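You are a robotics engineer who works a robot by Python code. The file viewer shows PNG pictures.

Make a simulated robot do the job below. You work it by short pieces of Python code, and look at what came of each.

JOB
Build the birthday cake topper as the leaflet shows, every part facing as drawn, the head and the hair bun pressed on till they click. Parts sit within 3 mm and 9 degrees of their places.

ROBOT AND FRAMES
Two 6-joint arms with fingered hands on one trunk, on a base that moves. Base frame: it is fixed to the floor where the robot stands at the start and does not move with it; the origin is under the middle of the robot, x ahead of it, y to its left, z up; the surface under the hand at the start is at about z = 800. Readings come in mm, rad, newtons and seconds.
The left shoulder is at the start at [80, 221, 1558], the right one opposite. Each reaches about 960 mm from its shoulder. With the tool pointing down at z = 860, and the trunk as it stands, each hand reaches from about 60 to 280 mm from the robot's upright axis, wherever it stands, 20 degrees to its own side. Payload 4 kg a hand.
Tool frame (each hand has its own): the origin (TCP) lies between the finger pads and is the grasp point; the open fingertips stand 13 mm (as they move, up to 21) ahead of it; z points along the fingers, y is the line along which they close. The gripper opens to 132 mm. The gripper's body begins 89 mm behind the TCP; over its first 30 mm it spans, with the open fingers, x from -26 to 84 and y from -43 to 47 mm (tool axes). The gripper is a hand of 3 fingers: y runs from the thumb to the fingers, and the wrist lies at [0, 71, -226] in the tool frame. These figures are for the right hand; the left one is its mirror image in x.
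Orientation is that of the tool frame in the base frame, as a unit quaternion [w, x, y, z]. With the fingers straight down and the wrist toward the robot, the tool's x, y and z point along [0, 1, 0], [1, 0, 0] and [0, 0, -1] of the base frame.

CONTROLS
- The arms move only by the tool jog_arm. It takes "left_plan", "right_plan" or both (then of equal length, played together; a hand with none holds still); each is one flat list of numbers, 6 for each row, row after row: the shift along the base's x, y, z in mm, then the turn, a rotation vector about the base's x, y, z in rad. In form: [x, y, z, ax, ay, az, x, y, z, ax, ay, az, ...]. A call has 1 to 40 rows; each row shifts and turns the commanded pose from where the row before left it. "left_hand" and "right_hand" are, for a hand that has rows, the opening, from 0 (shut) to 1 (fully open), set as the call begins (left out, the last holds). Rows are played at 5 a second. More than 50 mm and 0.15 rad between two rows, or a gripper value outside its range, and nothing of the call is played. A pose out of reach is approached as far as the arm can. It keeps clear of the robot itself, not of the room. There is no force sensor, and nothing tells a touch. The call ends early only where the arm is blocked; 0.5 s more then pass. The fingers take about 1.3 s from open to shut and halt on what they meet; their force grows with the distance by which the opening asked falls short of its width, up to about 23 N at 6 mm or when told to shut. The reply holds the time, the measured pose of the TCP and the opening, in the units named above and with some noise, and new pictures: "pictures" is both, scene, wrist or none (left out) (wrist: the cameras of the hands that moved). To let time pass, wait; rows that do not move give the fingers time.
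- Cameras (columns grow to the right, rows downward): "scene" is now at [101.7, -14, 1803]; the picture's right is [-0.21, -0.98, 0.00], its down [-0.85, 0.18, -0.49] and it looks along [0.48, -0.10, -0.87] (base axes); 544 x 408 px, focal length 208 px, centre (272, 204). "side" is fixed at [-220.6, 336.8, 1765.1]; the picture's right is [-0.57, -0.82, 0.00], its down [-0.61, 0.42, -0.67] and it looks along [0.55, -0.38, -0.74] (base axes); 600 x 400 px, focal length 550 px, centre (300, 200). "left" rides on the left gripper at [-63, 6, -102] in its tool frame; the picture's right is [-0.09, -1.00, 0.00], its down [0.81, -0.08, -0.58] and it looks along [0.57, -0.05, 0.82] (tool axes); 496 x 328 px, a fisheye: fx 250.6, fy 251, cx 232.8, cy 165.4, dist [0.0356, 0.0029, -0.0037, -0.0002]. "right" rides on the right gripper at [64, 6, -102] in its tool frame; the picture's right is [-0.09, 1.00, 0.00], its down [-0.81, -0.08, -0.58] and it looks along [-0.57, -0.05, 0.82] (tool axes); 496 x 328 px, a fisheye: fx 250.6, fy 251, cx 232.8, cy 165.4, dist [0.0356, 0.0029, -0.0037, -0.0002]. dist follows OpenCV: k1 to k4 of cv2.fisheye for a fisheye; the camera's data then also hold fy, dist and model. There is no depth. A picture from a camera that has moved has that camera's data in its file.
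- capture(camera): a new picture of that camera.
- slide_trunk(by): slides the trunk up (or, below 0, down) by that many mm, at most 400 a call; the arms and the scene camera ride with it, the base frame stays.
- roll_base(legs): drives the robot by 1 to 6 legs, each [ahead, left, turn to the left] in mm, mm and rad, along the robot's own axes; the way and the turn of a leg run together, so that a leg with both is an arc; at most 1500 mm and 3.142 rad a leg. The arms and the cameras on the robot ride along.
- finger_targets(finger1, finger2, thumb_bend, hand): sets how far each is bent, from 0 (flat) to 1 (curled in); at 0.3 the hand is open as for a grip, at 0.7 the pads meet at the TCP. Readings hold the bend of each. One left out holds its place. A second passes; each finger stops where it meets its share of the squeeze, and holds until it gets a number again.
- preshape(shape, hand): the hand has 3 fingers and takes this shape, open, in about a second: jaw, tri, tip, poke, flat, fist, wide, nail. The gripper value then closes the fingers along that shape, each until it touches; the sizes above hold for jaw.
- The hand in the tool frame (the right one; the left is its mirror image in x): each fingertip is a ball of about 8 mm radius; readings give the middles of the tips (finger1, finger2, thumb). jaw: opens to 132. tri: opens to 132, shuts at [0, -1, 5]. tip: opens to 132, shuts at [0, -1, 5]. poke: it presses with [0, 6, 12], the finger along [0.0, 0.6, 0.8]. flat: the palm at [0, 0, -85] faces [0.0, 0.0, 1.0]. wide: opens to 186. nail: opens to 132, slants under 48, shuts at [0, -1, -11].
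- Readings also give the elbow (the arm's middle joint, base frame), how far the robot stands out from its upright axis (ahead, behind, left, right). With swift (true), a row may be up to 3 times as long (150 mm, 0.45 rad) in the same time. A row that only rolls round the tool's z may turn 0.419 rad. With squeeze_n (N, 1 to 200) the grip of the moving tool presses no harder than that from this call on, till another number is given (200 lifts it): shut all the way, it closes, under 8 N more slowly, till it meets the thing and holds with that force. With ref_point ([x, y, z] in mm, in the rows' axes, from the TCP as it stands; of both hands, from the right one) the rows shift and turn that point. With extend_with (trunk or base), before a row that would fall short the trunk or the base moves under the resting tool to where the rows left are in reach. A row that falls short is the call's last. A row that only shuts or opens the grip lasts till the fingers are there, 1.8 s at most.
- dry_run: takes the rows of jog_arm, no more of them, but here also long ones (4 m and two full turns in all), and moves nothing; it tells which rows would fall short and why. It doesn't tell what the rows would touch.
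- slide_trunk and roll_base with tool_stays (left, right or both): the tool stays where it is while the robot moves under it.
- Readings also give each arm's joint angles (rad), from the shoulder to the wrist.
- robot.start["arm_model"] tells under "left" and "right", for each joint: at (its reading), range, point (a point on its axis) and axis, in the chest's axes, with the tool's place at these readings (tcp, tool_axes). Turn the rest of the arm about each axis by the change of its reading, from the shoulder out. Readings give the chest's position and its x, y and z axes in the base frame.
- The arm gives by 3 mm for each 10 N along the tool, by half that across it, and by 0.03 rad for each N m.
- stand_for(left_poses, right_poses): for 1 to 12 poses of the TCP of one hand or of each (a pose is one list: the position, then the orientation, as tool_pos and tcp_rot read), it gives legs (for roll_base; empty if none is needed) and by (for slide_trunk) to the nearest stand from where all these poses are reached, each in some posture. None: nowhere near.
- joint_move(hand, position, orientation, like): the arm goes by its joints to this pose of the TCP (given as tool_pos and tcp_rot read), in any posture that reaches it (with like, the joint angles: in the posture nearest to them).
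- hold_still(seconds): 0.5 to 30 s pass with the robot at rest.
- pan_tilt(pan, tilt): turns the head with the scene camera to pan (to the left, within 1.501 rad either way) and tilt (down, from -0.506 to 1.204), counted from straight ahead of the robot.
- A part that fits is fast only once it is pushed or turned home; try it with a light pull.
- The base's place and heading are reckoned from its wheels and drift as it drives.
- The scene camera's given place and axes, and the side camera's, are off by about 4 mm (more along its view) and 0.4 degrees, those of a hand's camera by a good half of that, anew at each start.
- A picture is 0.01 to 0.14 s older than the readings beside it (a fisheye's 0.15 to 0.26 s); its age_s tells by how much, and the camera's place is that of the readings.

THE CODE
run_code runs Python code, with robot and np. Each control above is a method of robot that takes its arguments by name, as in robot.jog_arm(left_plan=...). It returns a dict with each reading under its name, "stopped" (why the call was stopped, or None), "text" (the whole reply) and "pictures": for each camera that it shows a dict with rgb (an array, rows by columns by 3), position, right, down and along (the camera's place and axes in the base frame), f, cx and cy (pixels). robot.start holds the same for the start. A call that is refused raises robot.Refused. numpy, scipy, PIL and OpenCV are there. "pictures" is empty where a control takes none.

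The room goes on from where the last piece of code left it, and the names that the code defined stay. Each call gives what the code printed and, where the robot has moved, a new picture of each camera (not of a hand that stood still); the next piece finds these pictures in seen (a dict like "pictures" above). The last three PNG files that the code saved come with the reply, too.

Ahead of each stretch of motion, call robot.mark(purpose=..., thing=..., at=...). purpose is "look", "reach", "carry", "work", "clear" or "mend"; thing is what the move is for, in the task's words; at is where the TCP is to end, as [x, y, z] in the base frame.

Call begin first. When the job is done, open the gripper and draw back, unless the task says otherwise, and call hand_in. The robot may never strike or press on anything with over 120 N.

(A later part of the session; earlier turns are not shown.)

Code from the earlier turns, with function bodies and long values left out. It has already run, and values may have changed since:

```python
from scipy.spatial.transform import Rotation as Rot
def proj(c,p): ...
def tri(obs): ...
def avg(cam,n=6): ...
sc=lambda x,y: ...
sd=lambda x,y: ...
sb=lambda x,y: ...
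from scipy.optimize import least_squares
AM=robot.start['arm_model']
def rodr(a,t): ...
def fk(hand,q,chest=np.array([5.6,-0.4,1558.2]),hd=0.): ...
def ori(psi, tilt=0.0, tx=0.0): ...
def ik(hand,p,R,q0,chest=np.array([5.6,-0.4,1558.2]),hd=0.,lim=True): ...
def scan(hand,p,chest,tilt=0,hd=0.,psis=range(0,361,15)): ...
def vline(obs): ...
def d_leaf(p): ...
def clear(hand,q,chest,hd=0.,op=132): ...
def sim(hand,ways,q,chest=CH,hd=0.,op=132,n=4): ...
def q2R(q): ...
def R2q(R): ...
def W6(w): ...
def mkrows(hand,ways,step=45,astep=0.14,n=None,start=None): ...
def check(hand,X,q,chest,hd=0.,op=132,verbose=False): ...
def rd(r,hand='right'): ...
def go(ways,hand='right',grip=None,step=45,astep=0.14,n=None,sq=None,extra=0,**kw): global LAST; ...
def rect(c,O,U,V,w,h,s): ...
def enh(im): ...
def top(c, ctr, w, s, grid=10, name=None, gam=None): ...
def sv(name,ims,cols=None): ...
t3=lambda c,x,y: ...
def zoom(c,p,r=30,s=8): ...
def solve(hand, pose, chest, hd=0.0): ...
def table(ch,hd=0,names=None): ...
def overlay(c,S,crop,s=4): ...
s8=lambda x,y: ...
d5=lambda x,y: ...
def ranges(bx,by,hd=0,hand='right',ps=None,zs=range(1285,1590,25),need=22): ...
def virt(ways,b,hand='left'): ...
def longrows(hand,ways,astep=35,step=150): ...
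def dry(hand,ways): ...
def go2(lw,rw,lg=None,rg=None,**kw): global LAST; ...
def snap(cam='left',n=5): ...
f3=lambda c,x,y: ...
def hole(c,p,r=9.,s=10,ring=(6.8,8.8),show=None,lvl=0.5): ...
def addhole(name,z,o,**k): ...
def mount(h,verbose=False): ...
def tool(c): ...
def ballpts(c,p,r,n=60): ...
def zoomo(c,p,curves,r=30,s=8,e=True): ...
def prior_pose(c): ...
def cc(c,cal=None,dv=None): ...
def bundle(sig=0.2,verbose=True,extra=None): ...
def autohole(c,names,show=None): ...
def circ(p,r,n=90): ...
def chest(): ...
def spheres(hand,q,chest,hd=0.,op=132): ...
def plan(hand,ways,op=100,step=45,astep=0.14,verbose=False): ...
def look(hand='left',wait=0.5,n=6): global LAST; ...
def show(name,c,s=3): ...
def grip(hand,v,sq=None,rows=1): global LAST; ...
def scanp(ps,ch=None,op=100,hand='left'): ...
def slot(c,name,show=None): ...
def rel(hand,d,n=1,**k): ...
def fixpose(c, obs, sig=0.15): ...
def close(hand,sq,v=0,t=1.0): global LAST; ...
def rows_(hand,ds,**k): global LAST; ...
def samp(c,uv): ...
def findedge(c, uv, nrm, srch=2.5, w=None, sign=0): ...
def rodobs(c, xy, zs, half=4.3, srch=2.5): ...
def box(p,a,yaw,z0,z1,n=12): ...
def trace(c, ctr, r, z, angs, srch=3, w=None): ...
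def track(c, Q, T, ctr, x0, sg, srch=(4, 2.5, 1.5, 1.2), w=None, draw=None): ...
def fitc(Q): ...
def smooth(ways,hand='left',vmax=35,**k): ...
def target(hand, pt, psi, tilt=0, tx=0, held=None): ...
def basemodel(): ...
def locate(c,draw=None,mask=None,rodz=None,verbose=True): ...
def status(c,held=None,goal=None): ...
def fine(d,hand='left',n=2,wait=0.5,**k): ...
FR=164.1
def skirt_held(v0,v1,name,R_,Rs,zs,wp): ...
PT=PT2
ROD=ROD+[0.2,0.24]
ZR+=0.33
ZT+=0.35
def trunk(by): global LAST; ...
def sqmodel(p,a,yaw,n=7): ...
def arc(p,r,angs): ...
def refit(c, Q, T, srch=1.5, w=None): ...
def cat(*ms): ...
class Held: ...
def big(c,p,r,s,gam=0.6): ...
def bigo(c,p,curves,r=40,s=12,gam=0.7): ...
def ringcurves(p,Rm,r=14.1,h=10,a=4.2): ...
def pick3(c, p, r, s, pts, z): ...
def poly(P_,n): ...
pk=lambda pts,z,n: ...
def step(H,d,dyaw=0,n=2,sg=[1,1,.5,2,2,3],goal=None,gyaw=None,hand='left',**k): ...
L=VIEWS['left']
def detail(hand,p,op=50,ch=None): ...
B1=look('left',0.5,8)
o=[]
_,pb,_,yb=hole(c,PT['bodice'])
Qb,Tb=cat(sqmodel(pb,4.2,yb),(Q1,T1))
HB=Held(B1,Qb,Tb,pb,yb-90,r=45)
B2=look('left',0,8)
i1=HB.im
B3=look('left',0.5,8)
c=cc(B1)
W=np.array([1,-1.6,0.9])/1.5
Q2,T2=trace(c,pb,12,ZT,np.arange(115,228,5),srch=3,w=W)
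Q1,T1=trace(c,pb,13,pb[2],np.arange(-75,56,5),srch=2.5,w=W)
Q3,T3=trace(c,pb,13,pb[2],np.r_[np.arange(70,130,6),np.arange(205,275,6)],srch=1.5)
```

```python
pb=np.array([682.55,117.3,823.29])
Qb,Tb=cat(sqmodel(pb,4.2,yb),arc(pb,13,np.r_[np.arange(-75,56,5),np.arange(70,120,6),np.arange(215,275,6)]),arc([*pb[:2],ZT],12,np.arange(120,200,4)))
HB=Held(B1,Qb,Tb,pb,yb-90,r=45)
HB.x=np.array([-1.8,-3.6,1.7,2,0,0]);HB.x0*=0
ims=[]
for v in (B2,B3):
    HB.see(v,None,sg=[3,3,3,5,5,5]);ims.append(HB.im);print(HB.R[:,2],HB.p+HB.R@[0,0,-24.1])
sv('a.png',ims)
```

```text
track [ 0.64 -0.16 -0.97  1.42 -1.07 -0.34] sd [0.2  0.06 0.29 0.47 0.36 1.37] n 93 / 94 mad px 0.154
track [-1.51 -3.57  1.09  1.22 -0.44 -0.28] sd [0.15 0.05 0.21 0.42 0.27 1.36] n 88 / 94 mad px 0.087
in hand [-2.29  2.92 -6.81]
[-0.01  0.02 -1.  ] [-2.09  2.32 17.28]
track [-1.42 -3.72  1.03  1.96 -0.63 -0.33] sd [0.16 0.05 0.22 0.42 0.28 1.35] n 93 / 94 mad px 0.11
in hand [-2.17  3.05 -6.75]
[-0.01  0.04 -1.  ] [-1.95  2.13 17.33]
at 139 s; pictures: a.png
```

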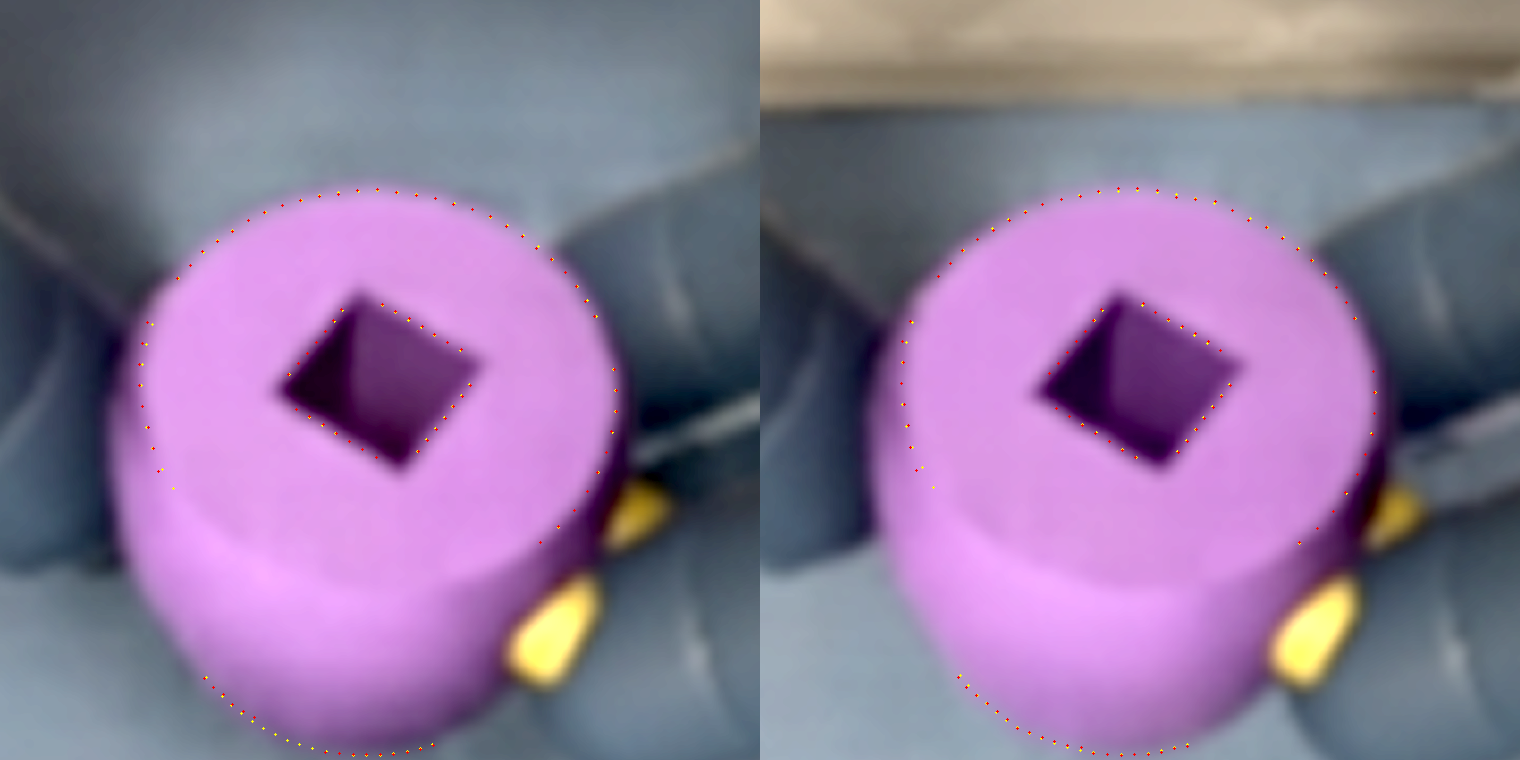

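```python
def goalpose(H,pt,gyaw,psi0,off=(0,0,0),lean=1.0):
    # tool pose (x,y,z,psi,tilt,tx) that puts the part point (off, in part axes) on pt, upright, with yaw gyaw
    def f(a):
        R=ori(*a)@H.R;return np.r_[R[:2,2],np.angle(np.exp(1j*(np.arctan2(R[1,0],R[0,0])-np.radians(gyaw))))]
    a=least_squares(f,[psi0,0,0]).x;a[1:]*=lean
    return np.r_[np.array(pt,float)-ori(*a)@(H.p+H.R@np.array(off,float)),a]
HB.x0=np.array([0.33,-0.05,-0.5,0.5,-0.5,0.]);HB.see(B3,None,sg=[3,3,3,5,5,5]);print(HB.p+HB.R@[0,0,-24.1])
G=goalpose(HB,[*ROD,ZR+4],FR,-167,(0,0,-24.1));G[:3]-=[-0.9,-0.4,1.4];print(G)
ways=[[668,70,900,-106,0,0],[630,-200,975,-146,0,0],[616,-365,998,-164,0,0],G+W6((0,0,15)),G]
if plan('left',ways,op=25):
    go(ways,'left');v=look('left',0.5,8);dr=[];c=locate(v,dr);HB.see(v,None,sg=[1,1,1,2,2,3]);HB.world(c);pbot=c['tcp']+c['Rt']@(HB.p+HB.R@[0,0,-24.1]);print('bottom-goal',pbot-[*ROD,ZR]);sv('a.png',[dr[0],HB.im]);show('b.png',v,2)
```

```text
track [-1.42 -3.72  1.03  1.97 -0.63 -0.34] sd [0.16 0.05 0.22 0.42 0.28 1.35] n 93 / 94 mad px 0.109
in hand [-2.5   3.06 -7.25]
[-2.45  2.38 16.84]
[ 617.25 -393.99  975.2  -166.71    0.12   -1.61]
13 rows; clear [ 20. 153.  82.] err 0.1 q [-1.02  0.51  1.03 -0.65 -1.4  -1.76] | every row is in reach
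t 141.9 stop None pos [617.9, -395.8, 978.0] dpos [ 0.65 -1.81  2.8 ] drot [ 0.04  0.17 -0.38] open 23.6 chest [202.0, -131.7, 1557.5] q [-1.02  0.51  1.05 -0.65 -1.41 -1.77]
look [ 617.81 -395.78  977.61] d [ 0.56 -1.79  2.42] drot [ 0.07  0.13 -0.36] open 23.6 tips [[-12.5, 19.1, 4.6], [12.0, 18.6, 3.1], [0.2, -19.1, 2.6]] chest z 1556.5
locate [ 0.22 -0.04  0.04  0.   -0.02  0.01] sd [0.33 0.32 0.2 ] n 103 mad 0.063 tcp [ 618.06 -395.81  977.65]
track [-1.13 -3.35  0.72  1.53 -0.5  -0.05] sd [0.15 0.04 0.21 0.41 0.28 1.22] n 93 / 94 mad px 0.088
in hand [-2.29  2.65 -6.94]
WORLD [ 615.18 -394.16  984.68] minus goal [ 2.18 -1.53 28.85] yaw err -0.07 axis lean deg [ 0.57 -0.01]
bottom-goal [ 1.94 -1.52  4.75]
at 142 s; pictures: scene, left, side, a.png, b.png
```

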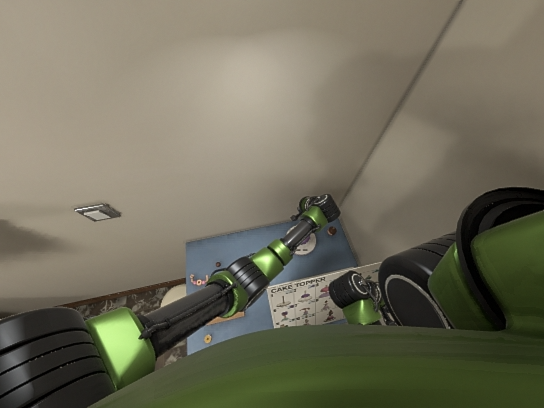

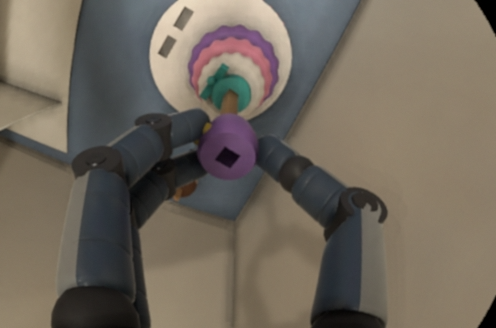

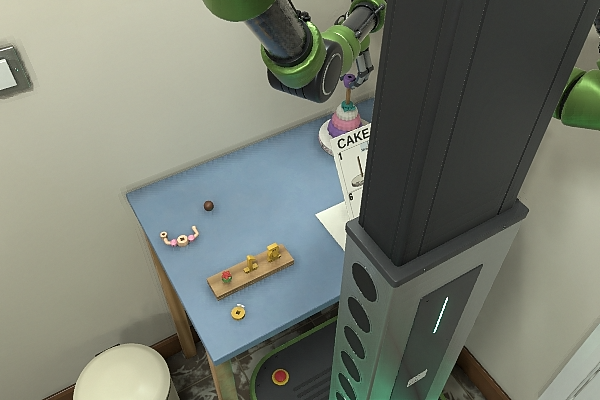

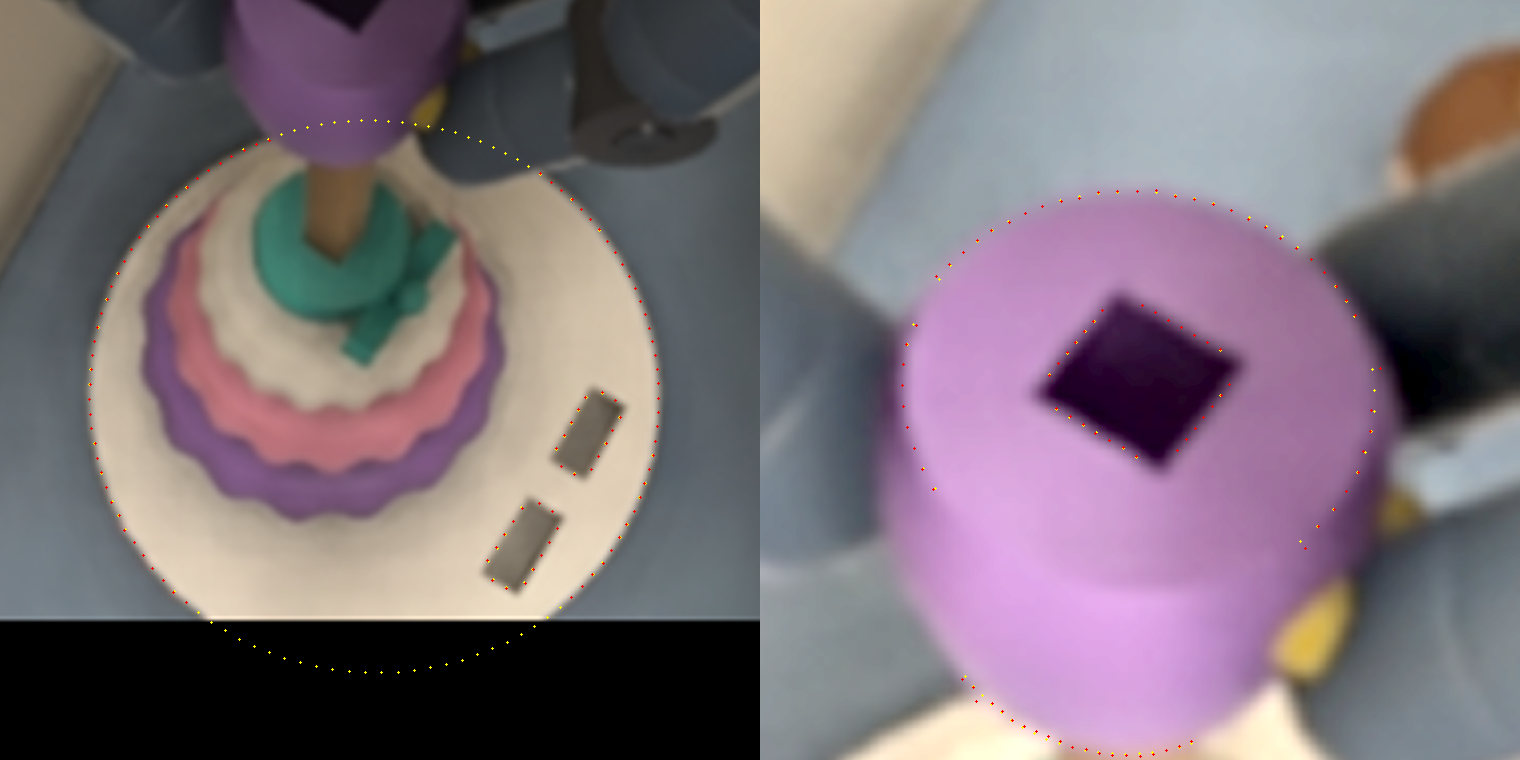

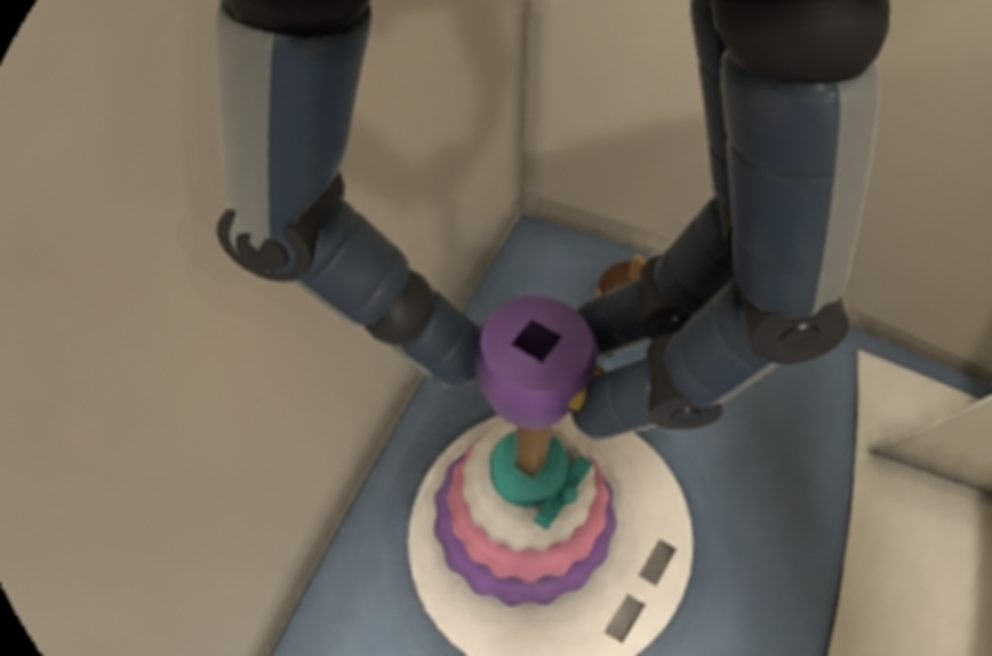

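```python
def step2(H,d,off,goal,gyaw=None,dang=(0,0,0),n=2,hand='left',sg=[1,1,1,2,2,3],**k):
    rel(hand,(*d,*dang),n=n);v=look(hand,0.5,8);dr=[];c=locate(v,dr,**k);H.see(v,None,sg=sg);H.world(c,goal,gyaw)
    e=c['tcp']+c['Rt']@(H.p+H.R@np.array(off,float))-np.array(goal);print('POINT-goal',e);sv('a.png',[dr[0],H.im]);return c,e
c,e=step2(HB,(-1.9,1.5,-2.5),(0,0,-24.1),[*ROD,ZR])
z,m,w,lat=rodobs(c,ROD,np.arange(910,930,2.));print(m,w)
```

```text
t 143.6 stop None pos [616.0, -393.1, 973.6] dpos [ 0.65 -0.61  0.9 ] drot [ 0.04  0.17 -0.38] open 23.6 chest [203.2, -132.4, 1556.5] q [-1.02  0.49  1.07 -0.65 -1.41 -1.77]
look [ 615.33 -392.61  973.7 ] d [-0.03 -0.12  1.01] drot [ 0.08  0.15 -0.29] open 23.6 tips [[-12.5, 19.1, 4.6], [12.0, 18.6, 3.1], [0.2, -19.1, 2.6]] chest z 1556.5
locate [-0.19  0.55  1.43  0.01 -0.   -0.  ] sd [0.32 0.33 0.21] n 104 mad 0.062 tcp [ 615.13 -392.04  975.12]
track [-1.17 -3.34  0.83  1.53 -0.22 -0.07] sd [0.15 0.04 0.2  0.37 0.27 1.21] n 92 / 94 mad px 0.077
in hand [-2.33  2.65 -7.05]
WORLD [ 612.24 -390.35  982.25] minus goal [-0.76  2.28 26.42] yaw err -0.03 axis lean deg [ 0.71 -0.3 ]
POINT-goal [-1.06  2.4   2.33]
[-0.3  -0.22 -0.19 -0.12 -0.02 -0.02 -0.07 -0.13 -0.17] [10.6  10.66 10.75 11.01 11.17 11.13 11.09 11.05 11.1 ]
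at 144 s; pictures: scene, left, side, a.png
```

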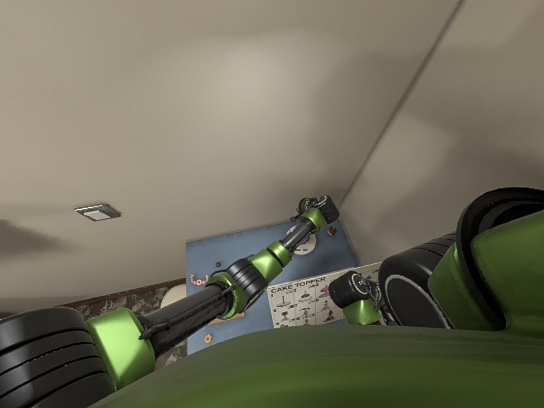

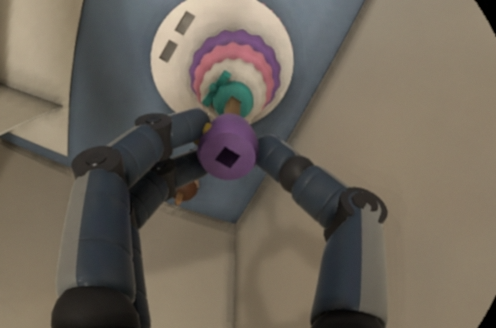

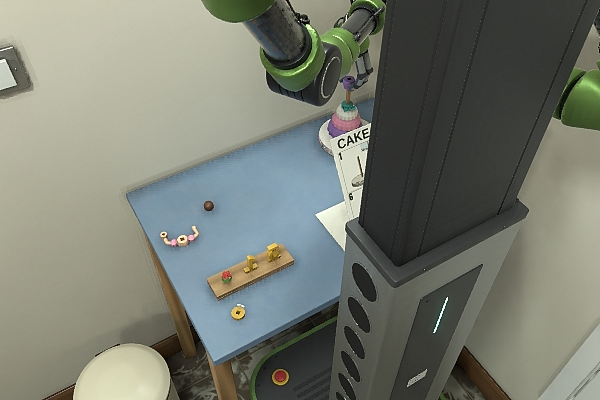

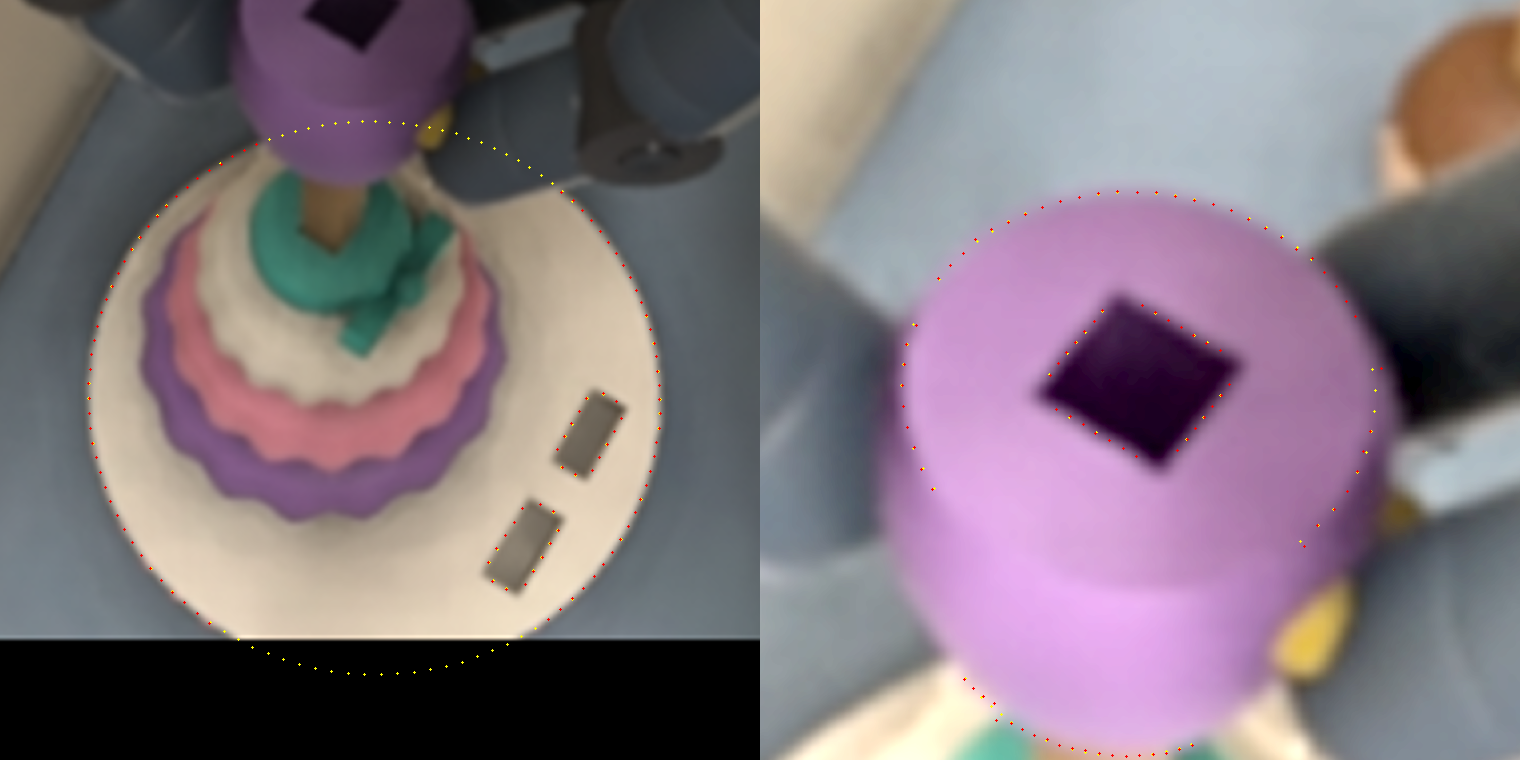

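```python
c,e=step2(HB,(0.8,-1.8,-0.7),(0,0,-24.1),[*ROD,ZR])
```

```text
t 145.0 stop None pos [615.8, -394.9, 974.0] dpos [-0.35 -0.61  2.  ] drot [ 0.04  0.17 -0.38] open 23.6 chest [203.2, -132.5, 1556.5] q [-1.02  0.5   1.05 -0.65 -1.4  -1.76]
look [ 616.12 -395.25  973.43] d [-0.04 -0.96  1.44] drot [ 0.04  0.1  -0.31] open 23.4 tips [[-12.5, 19.1, 4.6], [12.0, 18.6, 3.1], [0.2, -19.1, 2.6]] chest z 1556.5
locate [-0.68  1.1   0.67  0.02  0.02  0.01] sd [0.34 0.35 0.21] n 104 mad 0.063 tcp [ 615.41 -394.12  974.08]
track [-1.17 -3.34  0.82  1.48 -0.22 -0.01] sd [0.15 0.04 0.21 0.44 0.29 1.23] n 91 / 94 mad px 0.09
in hand [-2.32  2.64 -7.04]
WORLD [ 612.53 -392.43  981.2 ] minus goal [-0.47  0.2  25.37] yaw err 0.02 axis lean deg [ 0.73 -0.24]
POINT-goal [-0.78  0.3   1.28]
at 146 s; pictures: scene, side, a.png
```

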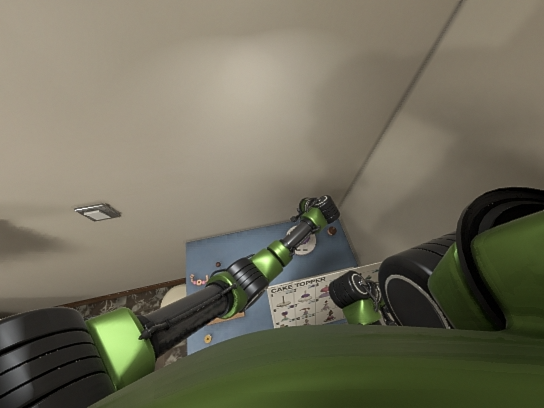

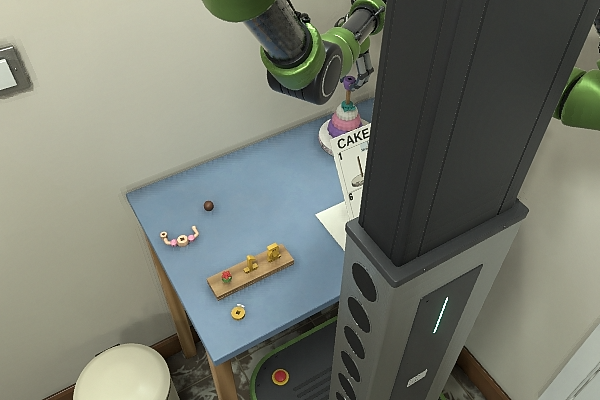

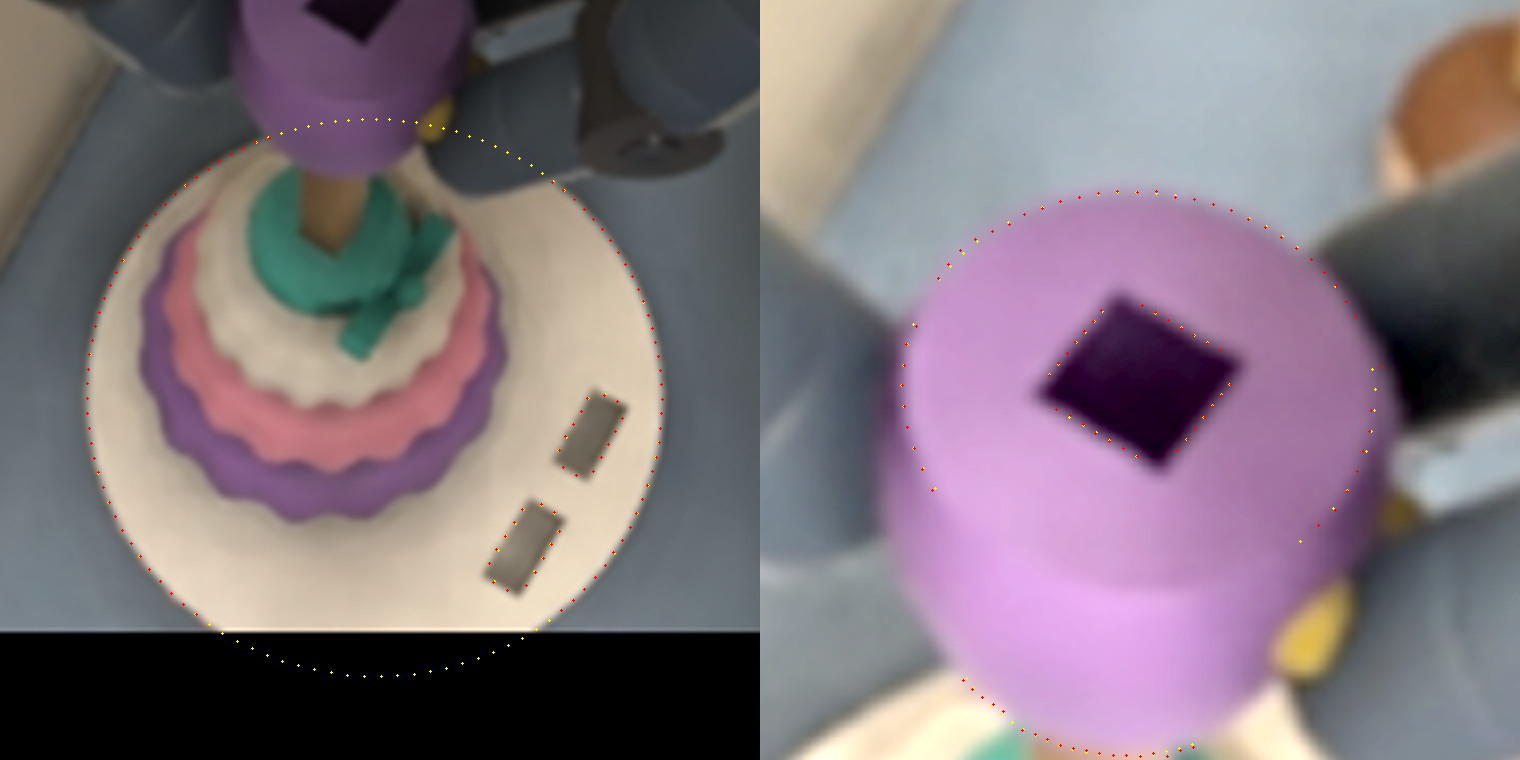

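```python
c,e=step2(HB,(0.6,-0.2,-7.5),(0,0,-24.1),[*ROD,ZR],n=5)
```

```text
t 146.8 stop None pos [616.2, -393.5, 966.5] dpos [-0.55  0.99  2.  ] drot [-0.03  0.08 -0.38] open 23.0 chest [202.8, -132.2, 1556.5] q [-1.02  0.5   1.03 -0.66 -1.39 -1.75]
look [ 616.66 -394.2   966.8 ] d [-0.09  0.29  2.31] drot [-0.    0.12 -0.39] open 23.0 tips [[-11.8, 19.4, 3.7], [12.1, 17.1, 5.1], [-0.5, -20.5, 4.3]] chest z 1556.5
locate [-0.93  0.6   0.79  0.02  0.02  0.01] sd [0.35 0.33 0.21] n 102 mad 0.071 tcp [ 615.7  -393.56  967.57]
track [-0.85 -2.25  1.   -0.74  1.28 -0.  ] sd [0.15 0.04 0.21 0.4  0.27 1.29] n 93 / 94 mad px 0.091
in hand [-2.21  1.51 -7.23]
WORLD [ 613.95 -391.72  974.84] minus goal [ 0.95  0.91 19.01] yaw err -0.07 axis lean deg [ 3.38 -0.7 ]
POINT-goal [-0.47  1.21 -5.04]
at 147 s; pictures: scene, left, side, a.png
```

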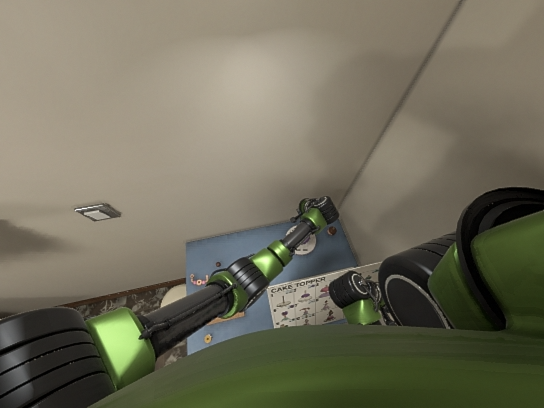

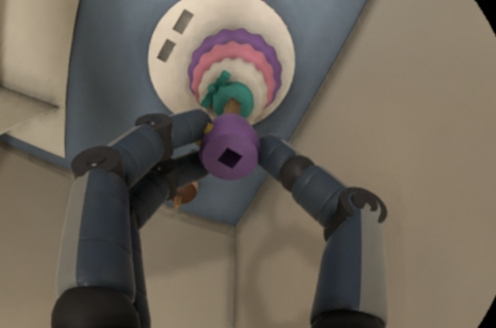

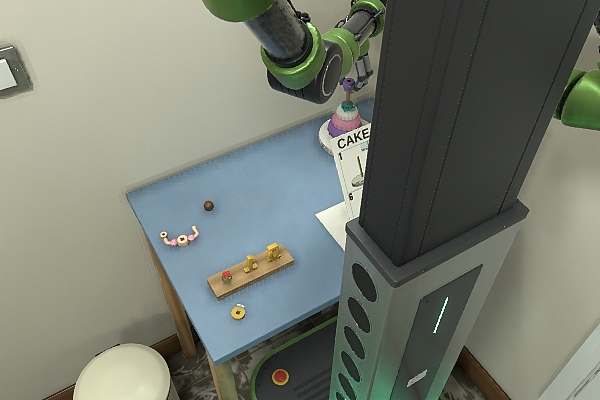

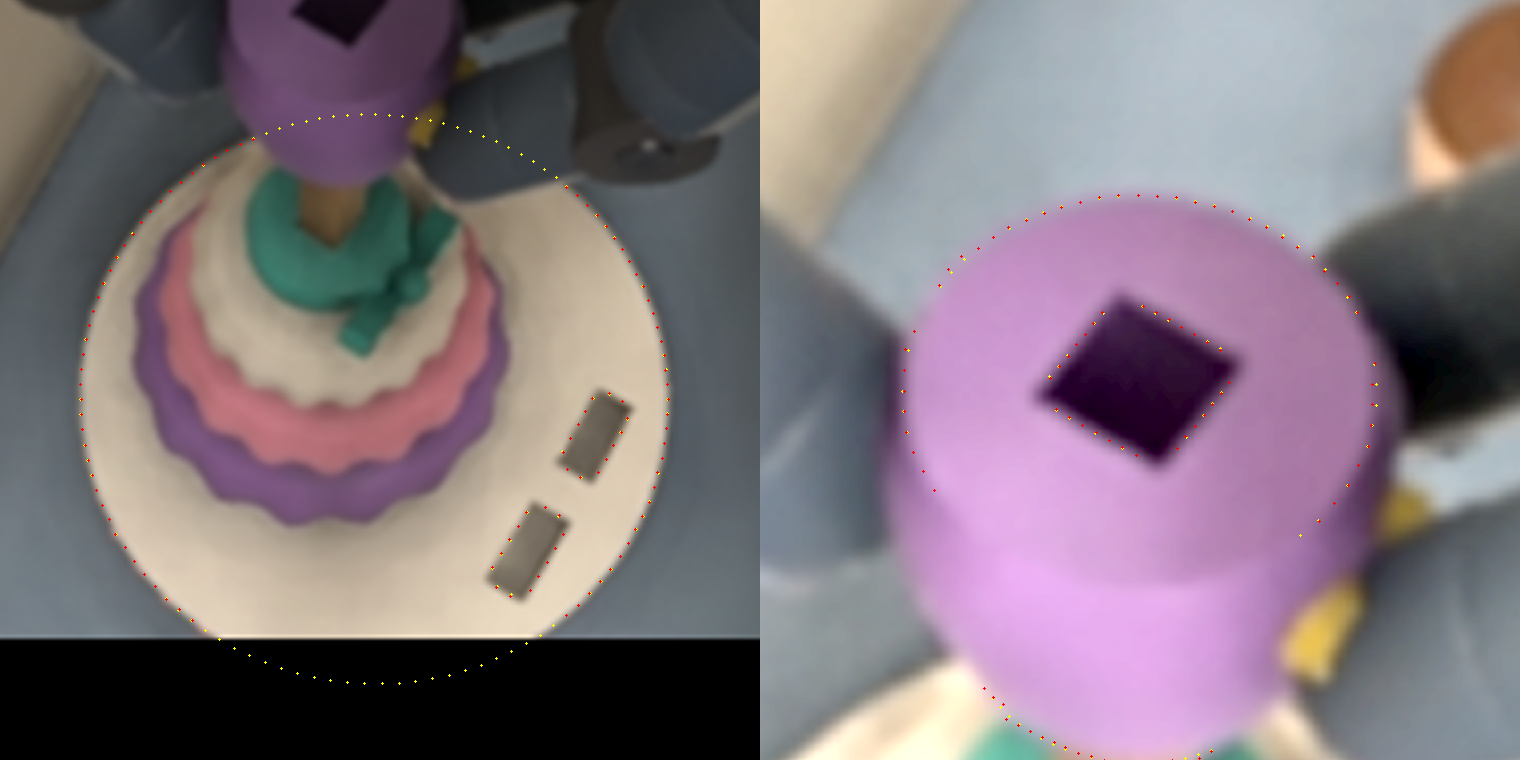

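```python
rel('left',(-1.0,-0.4,-2),n=1)
c,e=step2(HB,(0,0,-18),(0,0,-24.1),[*ROD,905.4],n=5)
```

```text
t 147.8 stop None pos [613.6, -393.8, 964.6] dpos [-2.15  1.09  2.1 ] drot [-0.03  0.08 -0.38] open 23.0 chest [203.4, -132.5, 1556.4] q [-1.02  0.5   1.03 -0.66 -1.38 -1.74]
t 149.2 stop None pos [614.3, -393.5, 947.3] dpos [-1.45  1.39  2.8 ] drot [ 0.13  0.1  -0.38] open 23.0 chest [203.5, -131.9, 1556.0] q [-1.02  0.52  0.95 -0.67 -1.34 -1.7 ]
look [ 614.23 -393.7   947.25] d [-1.53  1.19  2.75] drot [ 0.11  0.08 -0.43] open 23.2 tips [[-12.3, 18.1, 4.4], [12.1, 17.1, 5.1], [-0.5, -20.5, 4.3]] chest z 1556.0
locate [ 0.33 -0.11  0.11  0.   -0.02  0.02] sd [0.31 0.29 0.18] n 98 mad 0.087 tcp [ 614.61 -393.8   947.36]
track [-0.93 -2.08  1.11  0.02  1.23 -1.23] sd [0.16 0.05 0.22 0.47 0.32 2.12] n 91 / 94 mad px 0.176
in hand [-2.31  1.36 -7.33]
WORLD [ 612.98 -391.83  954.74] minus goal [-0.02  0.8  49.34] yaw err -1.31 axis lean deg [ 2.56 -1.07]
POINT-goal [-1.1   1.25 25.27]
at 150 s; pictures: scene, left, side, a.png
```

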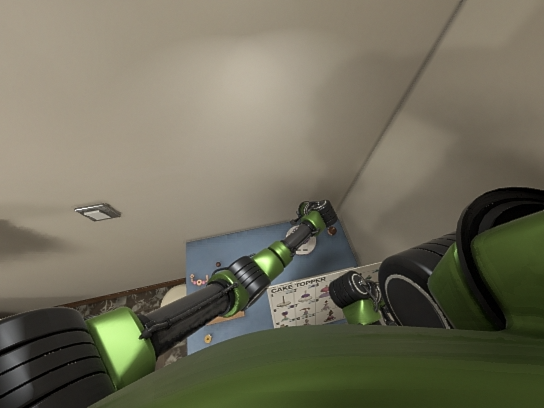

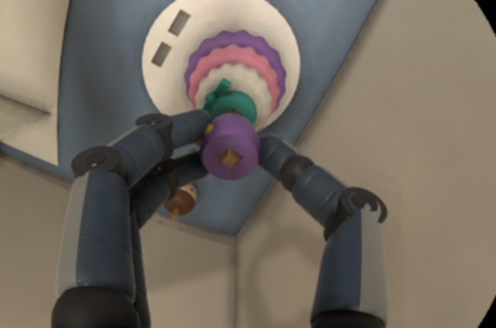

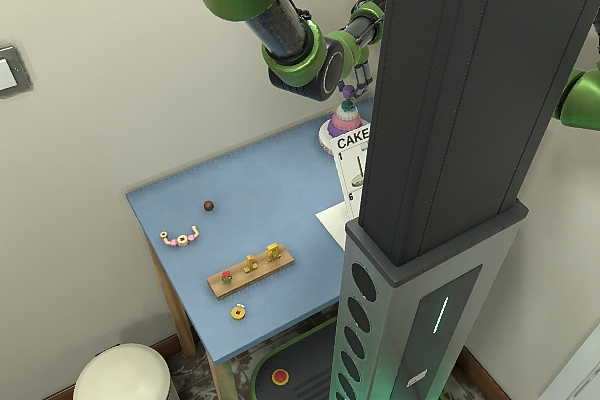

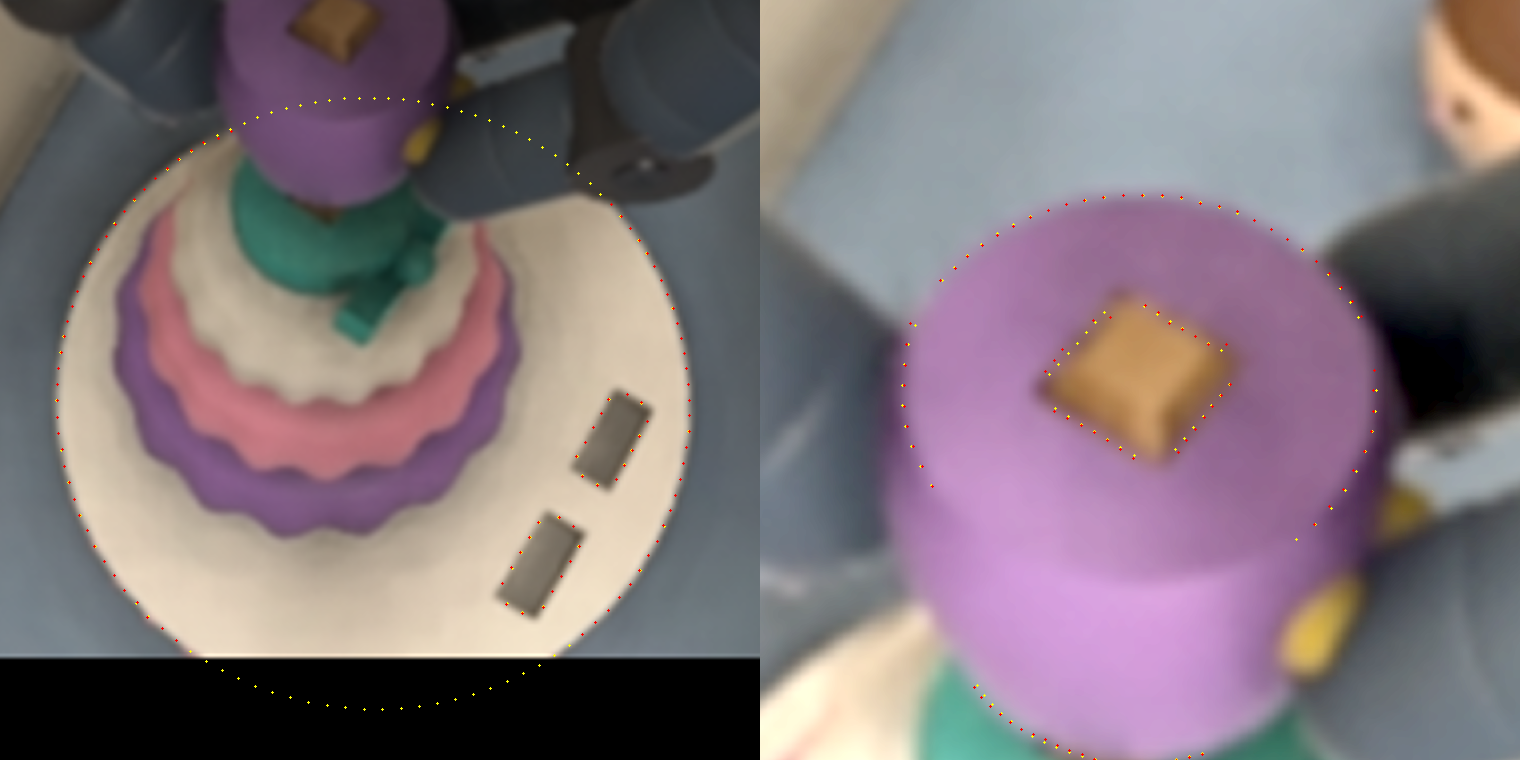

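```python
HB.Q,HB.T=HB.Q[28:],HB.T[28:]
c,e=step2(HB,(0,-0.2,-24.6),(0,0,-24.1),[*ROD,905.4],n=5,sg=[1,1,.5,2,2,.1])
c=cc(L[1]);p=PT['arms']+[12,3,-5];D=np.linalg.norm(p-c['position']);print(D,c['position'])
for i,v in enumerate(L):
    k=cc(v);D=np.linalg.norm(p-k['position']);u=proj(k,p)
    if 20<u[0]<476 and 20<u[1]<308 and D<330: print(i,round(D),u.round(),k['position'].round())
```

```text
t 151.1 stop None pos [614.3, -395.0, 923.3] dpos [-1.45  0.09  3.4 ] drot [ 0.13  0.1  -0.38] open 23.2 chest [203.2, -132.0, 1556.0] q [-1.02  0.55  0.83 -0.68 -1.26 -1.65]
look [ 614.31 -394.81  922.79] d [-1.44  0.29  2.9 ] drot [ 0.15 -0.02 -0.32] open 23.2 tips [[-12.2, 19.0, 4.9], [12.1, 17.1, 5.1], [-0.2, -19.7, 4.3]] chest z 1556.0
locate [ 0.38  0.96  1.02  0.02 -0.01  0.01] sd [0.28 0.28 0.17] n 92 mad 0.089 tcp [ 614.73 -393.82  923.8 ]
track [-0.81 -2.56  0.96  0.77  1.29 -1.23] sd [0.2  0.06 0.26 0.4  0.44 0.1 ] n 54 / 66 mad px 0.114
in hand [-2.12  1.82 -7.18]
WORLD [ 612.68 -392.16  931.04] minus goal [-0.32  0.47 25.64] yaw err -1.2 axis lean deg [ 1.81 -1.46]
POINT-goal [-1.08  1.09  1.56]
287.0570123554754 [ 404.4   131.16 1054.  ]
1 287 [228. 121.] [ 404.  131. 1054.]
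at 152 s; pictures: scene, left, side, a.png
```

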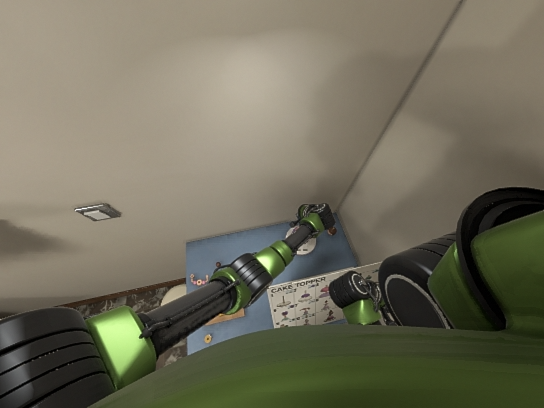

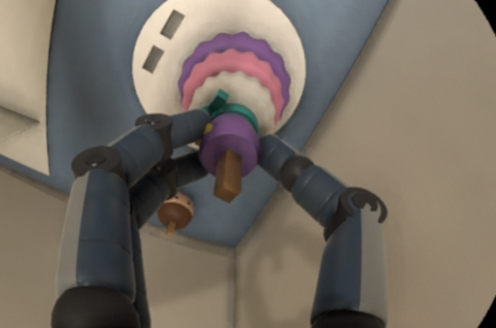

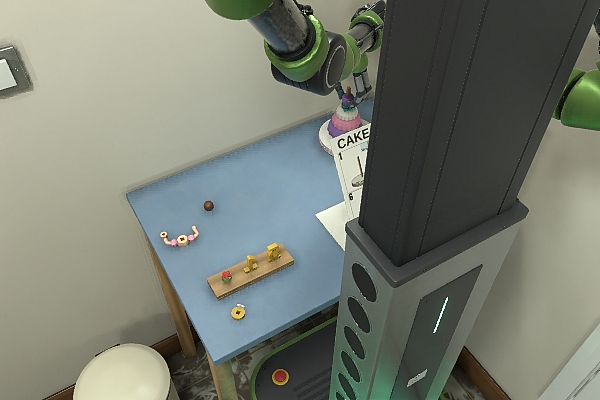

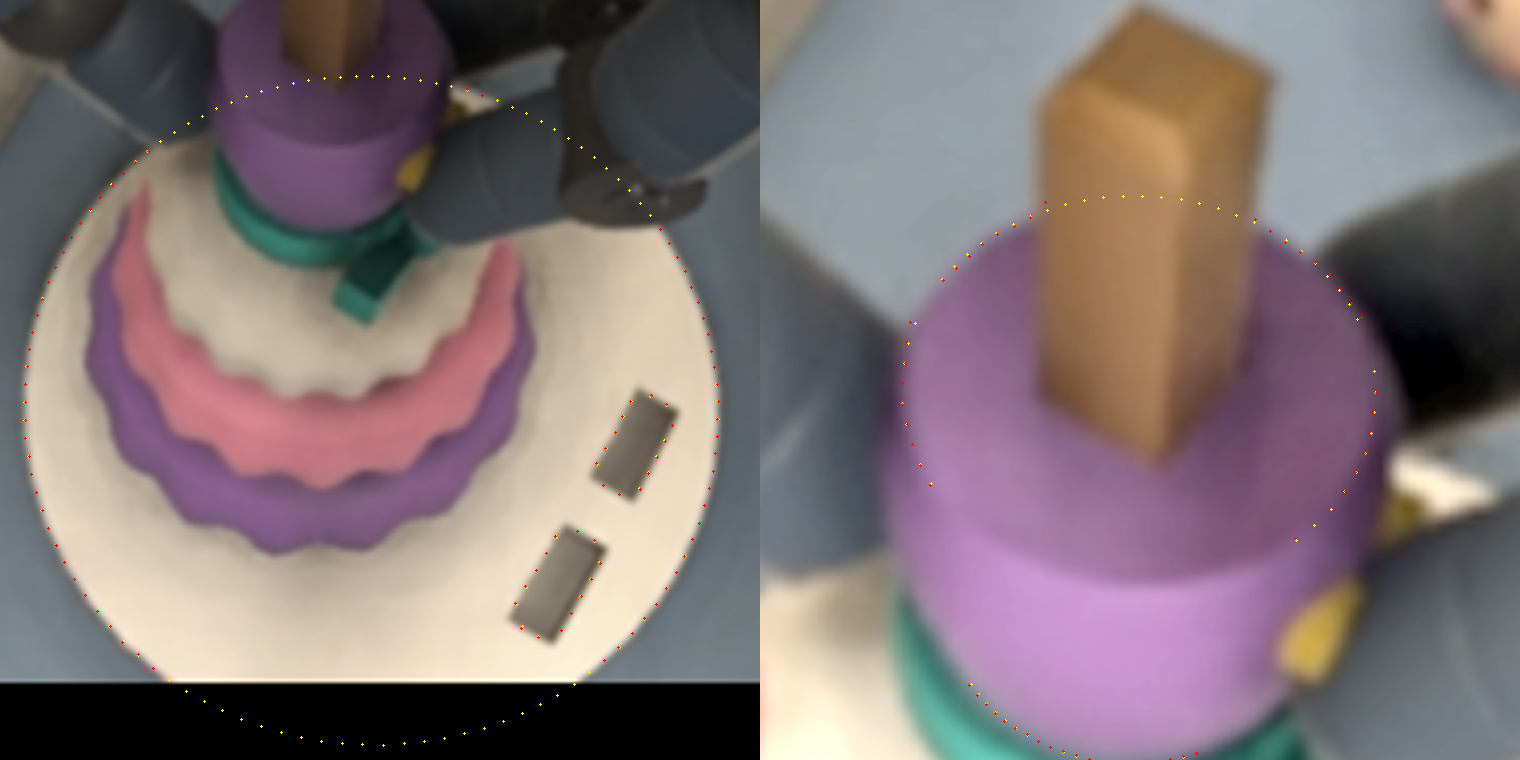

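```python
robot.mark(purpose='clear',thing='bodice',at=[615,-394,985])
grip('left',0.36,sq=20,rows=2)
v=look('left',0.5,8);c=locate(v);B9=v
Q,T=trace(c,ROD,13,929.5,np.r_[np.arange(-30,60,6),np.arange(150,240,6)],srch=2.5);print(fitc(Q))
sv('a.png',[bigo(c,np.r_[ROD,925],[(circ([*ROD,929.5],13),(255,255,0)),(box(ROD,4,FR,929.5,ZR),(255,0,0))],r=50,s=8),big(cc(L[1]),PT['arms']+[12,3,-5],50,8)[::-1,::-1]])
for ch in (1557,1585):
    for ps,tx in [(-15,0),(-15,-5),(-30,0),(0,0),(-45,0)]:
        detail('left',[535,122,815,ps,0,tx],ch=np.array([205,-130.5,ch]))
print(AM['left']['range'])
```

```text
t 153.0 stop None pos [614.4, -395.1, 922.3] dpos [-1.35 -0.01  2.4 ] drot [ 0.11  0.26 -0.38] open 47.8 chest [203.4, -133.7, 1557.0] q [-1.02  0.55  0.83 -0.68 -1.26 -1.64]
[[-11.7, 30.8, 5.2], [12.2, 31.7, 6.0], [-0.2, -33.6, 4.3]] [0.56, 0.55, 0.55]
look [ 614.47 -395.05  922.26] d [-1.28  0.05  2.36] drot [ 0.06  0.22 -0.38] open 47.8 tips [[-11.7, 30.8, 5.2], [12.1, 31.8, 5.8], [-0.2, -33.6, 4.3]] chest z 1557.0
locate [ 0.25  0.63  0.33  0.02 -0.01  0.02] sd [0.27 0.29 0.16] n 97 mad 0.092 tcp [ 614.78 -394.37  922.56]
(array([ 612.81, -392.7 ,   12.94]), np.float64(0.16093712229830892))
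[535, 122, 815, -15, 0, 0] e 0 m 0.08 5 arm 91.0 body,cam,tips,knuckles [170. 195. 170. 234. 135. 140. 263.] [ 0.13 -0.12  1.38 -0.22 -1.93 -0.33]
[535, 122, 815, -15, 0, -5] e 0 m 0.15 5 arm 110.0 body,cam,tips,knuckles [180. 204. 170. 234. 139. 144. 266.] [ 0.15 -0.17  1.45 -0.2  -1.85 -0.34]
[535, 122, 815, -30, 0, 0] e 0 m 0.14 5 arm 97.0 body,cam,tips,knuckles [170. 211. 173. 232. 137. 148. 257.] [ 0.07 -0.14  1.4  -0.35 -1.87 -0.53]
[535, 122, 815, 0, 0, 0] e 0 m 0.05 5 arm 90.0 body,cam,tips,knuckles [170. 178. 169. 235. 137. 136. 264.] [ 0.19 -0.11  1.36 -0.08 -1.96 -0.12]
[535, 122, 815, -45, 0, 0] e 0 m 0.22 5 arm 107.0 body,cam,tips,knuckles [170. 226. 177. 227. 144. 160. 248.] [ 0.02 -0.17  1.42 -0.46 -1.79 -0.72]
[535, 122, 815, -15, 0, 0] e 0 m 0.17 5 arm 91.0 body,cam,tips,knuckles [170. 195. 170. 234. 135. 140. 263.] [ 0.13 -0.08  1.25 -0.21 -1.84 -0.31]
[535, 122, 815, -15, 0, -5] e 0 m 0.24 5 arm 110.0 body,cam,tips,knuckles [180. 204. 170. 234. 139. 144. 266.] [ 0.15 -0.14  1.32 -0.2  -1.77 -0.33]
[535, 122, 815, -30, 0, 0] e 0 m 0.22 5 arm 97.0 body,cam,tips,knuckles [170. 211. 173. 232. 137. 148. 257.] [ 0.07 -0.1   1.27 -0.34 -1.79 -0.5 ]
[535, 122, 815, 0, 0, 0] e 0 m 0.14 5 arm 90.0 body,cam,tips,knuckles [170. 178. 169. 235. 137. 136. 264.] [ 0.19 -0.07  1.24 -0.08 -1.86 -0.12]
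[535, 122, 815, -45, 0, 0] e 0 m 0.3 5 arm 107.0 body,cam,tips,knuckles [170. 226. 177. 227. 144. 160. 248.] [ 0.02 -0.13  1.3  -0.45 -1.71 -0.68]
[[-1.8675, 1.8675], [-1.15192, 2.16421], [0.0, 0.0], [0.03491, 2.56563], [-2.86234, 2.86234], [-2.00713, 2.00713], [-3.00197, 3.00197]]
at 154 s; pictures: scene, left, side, a.png
```

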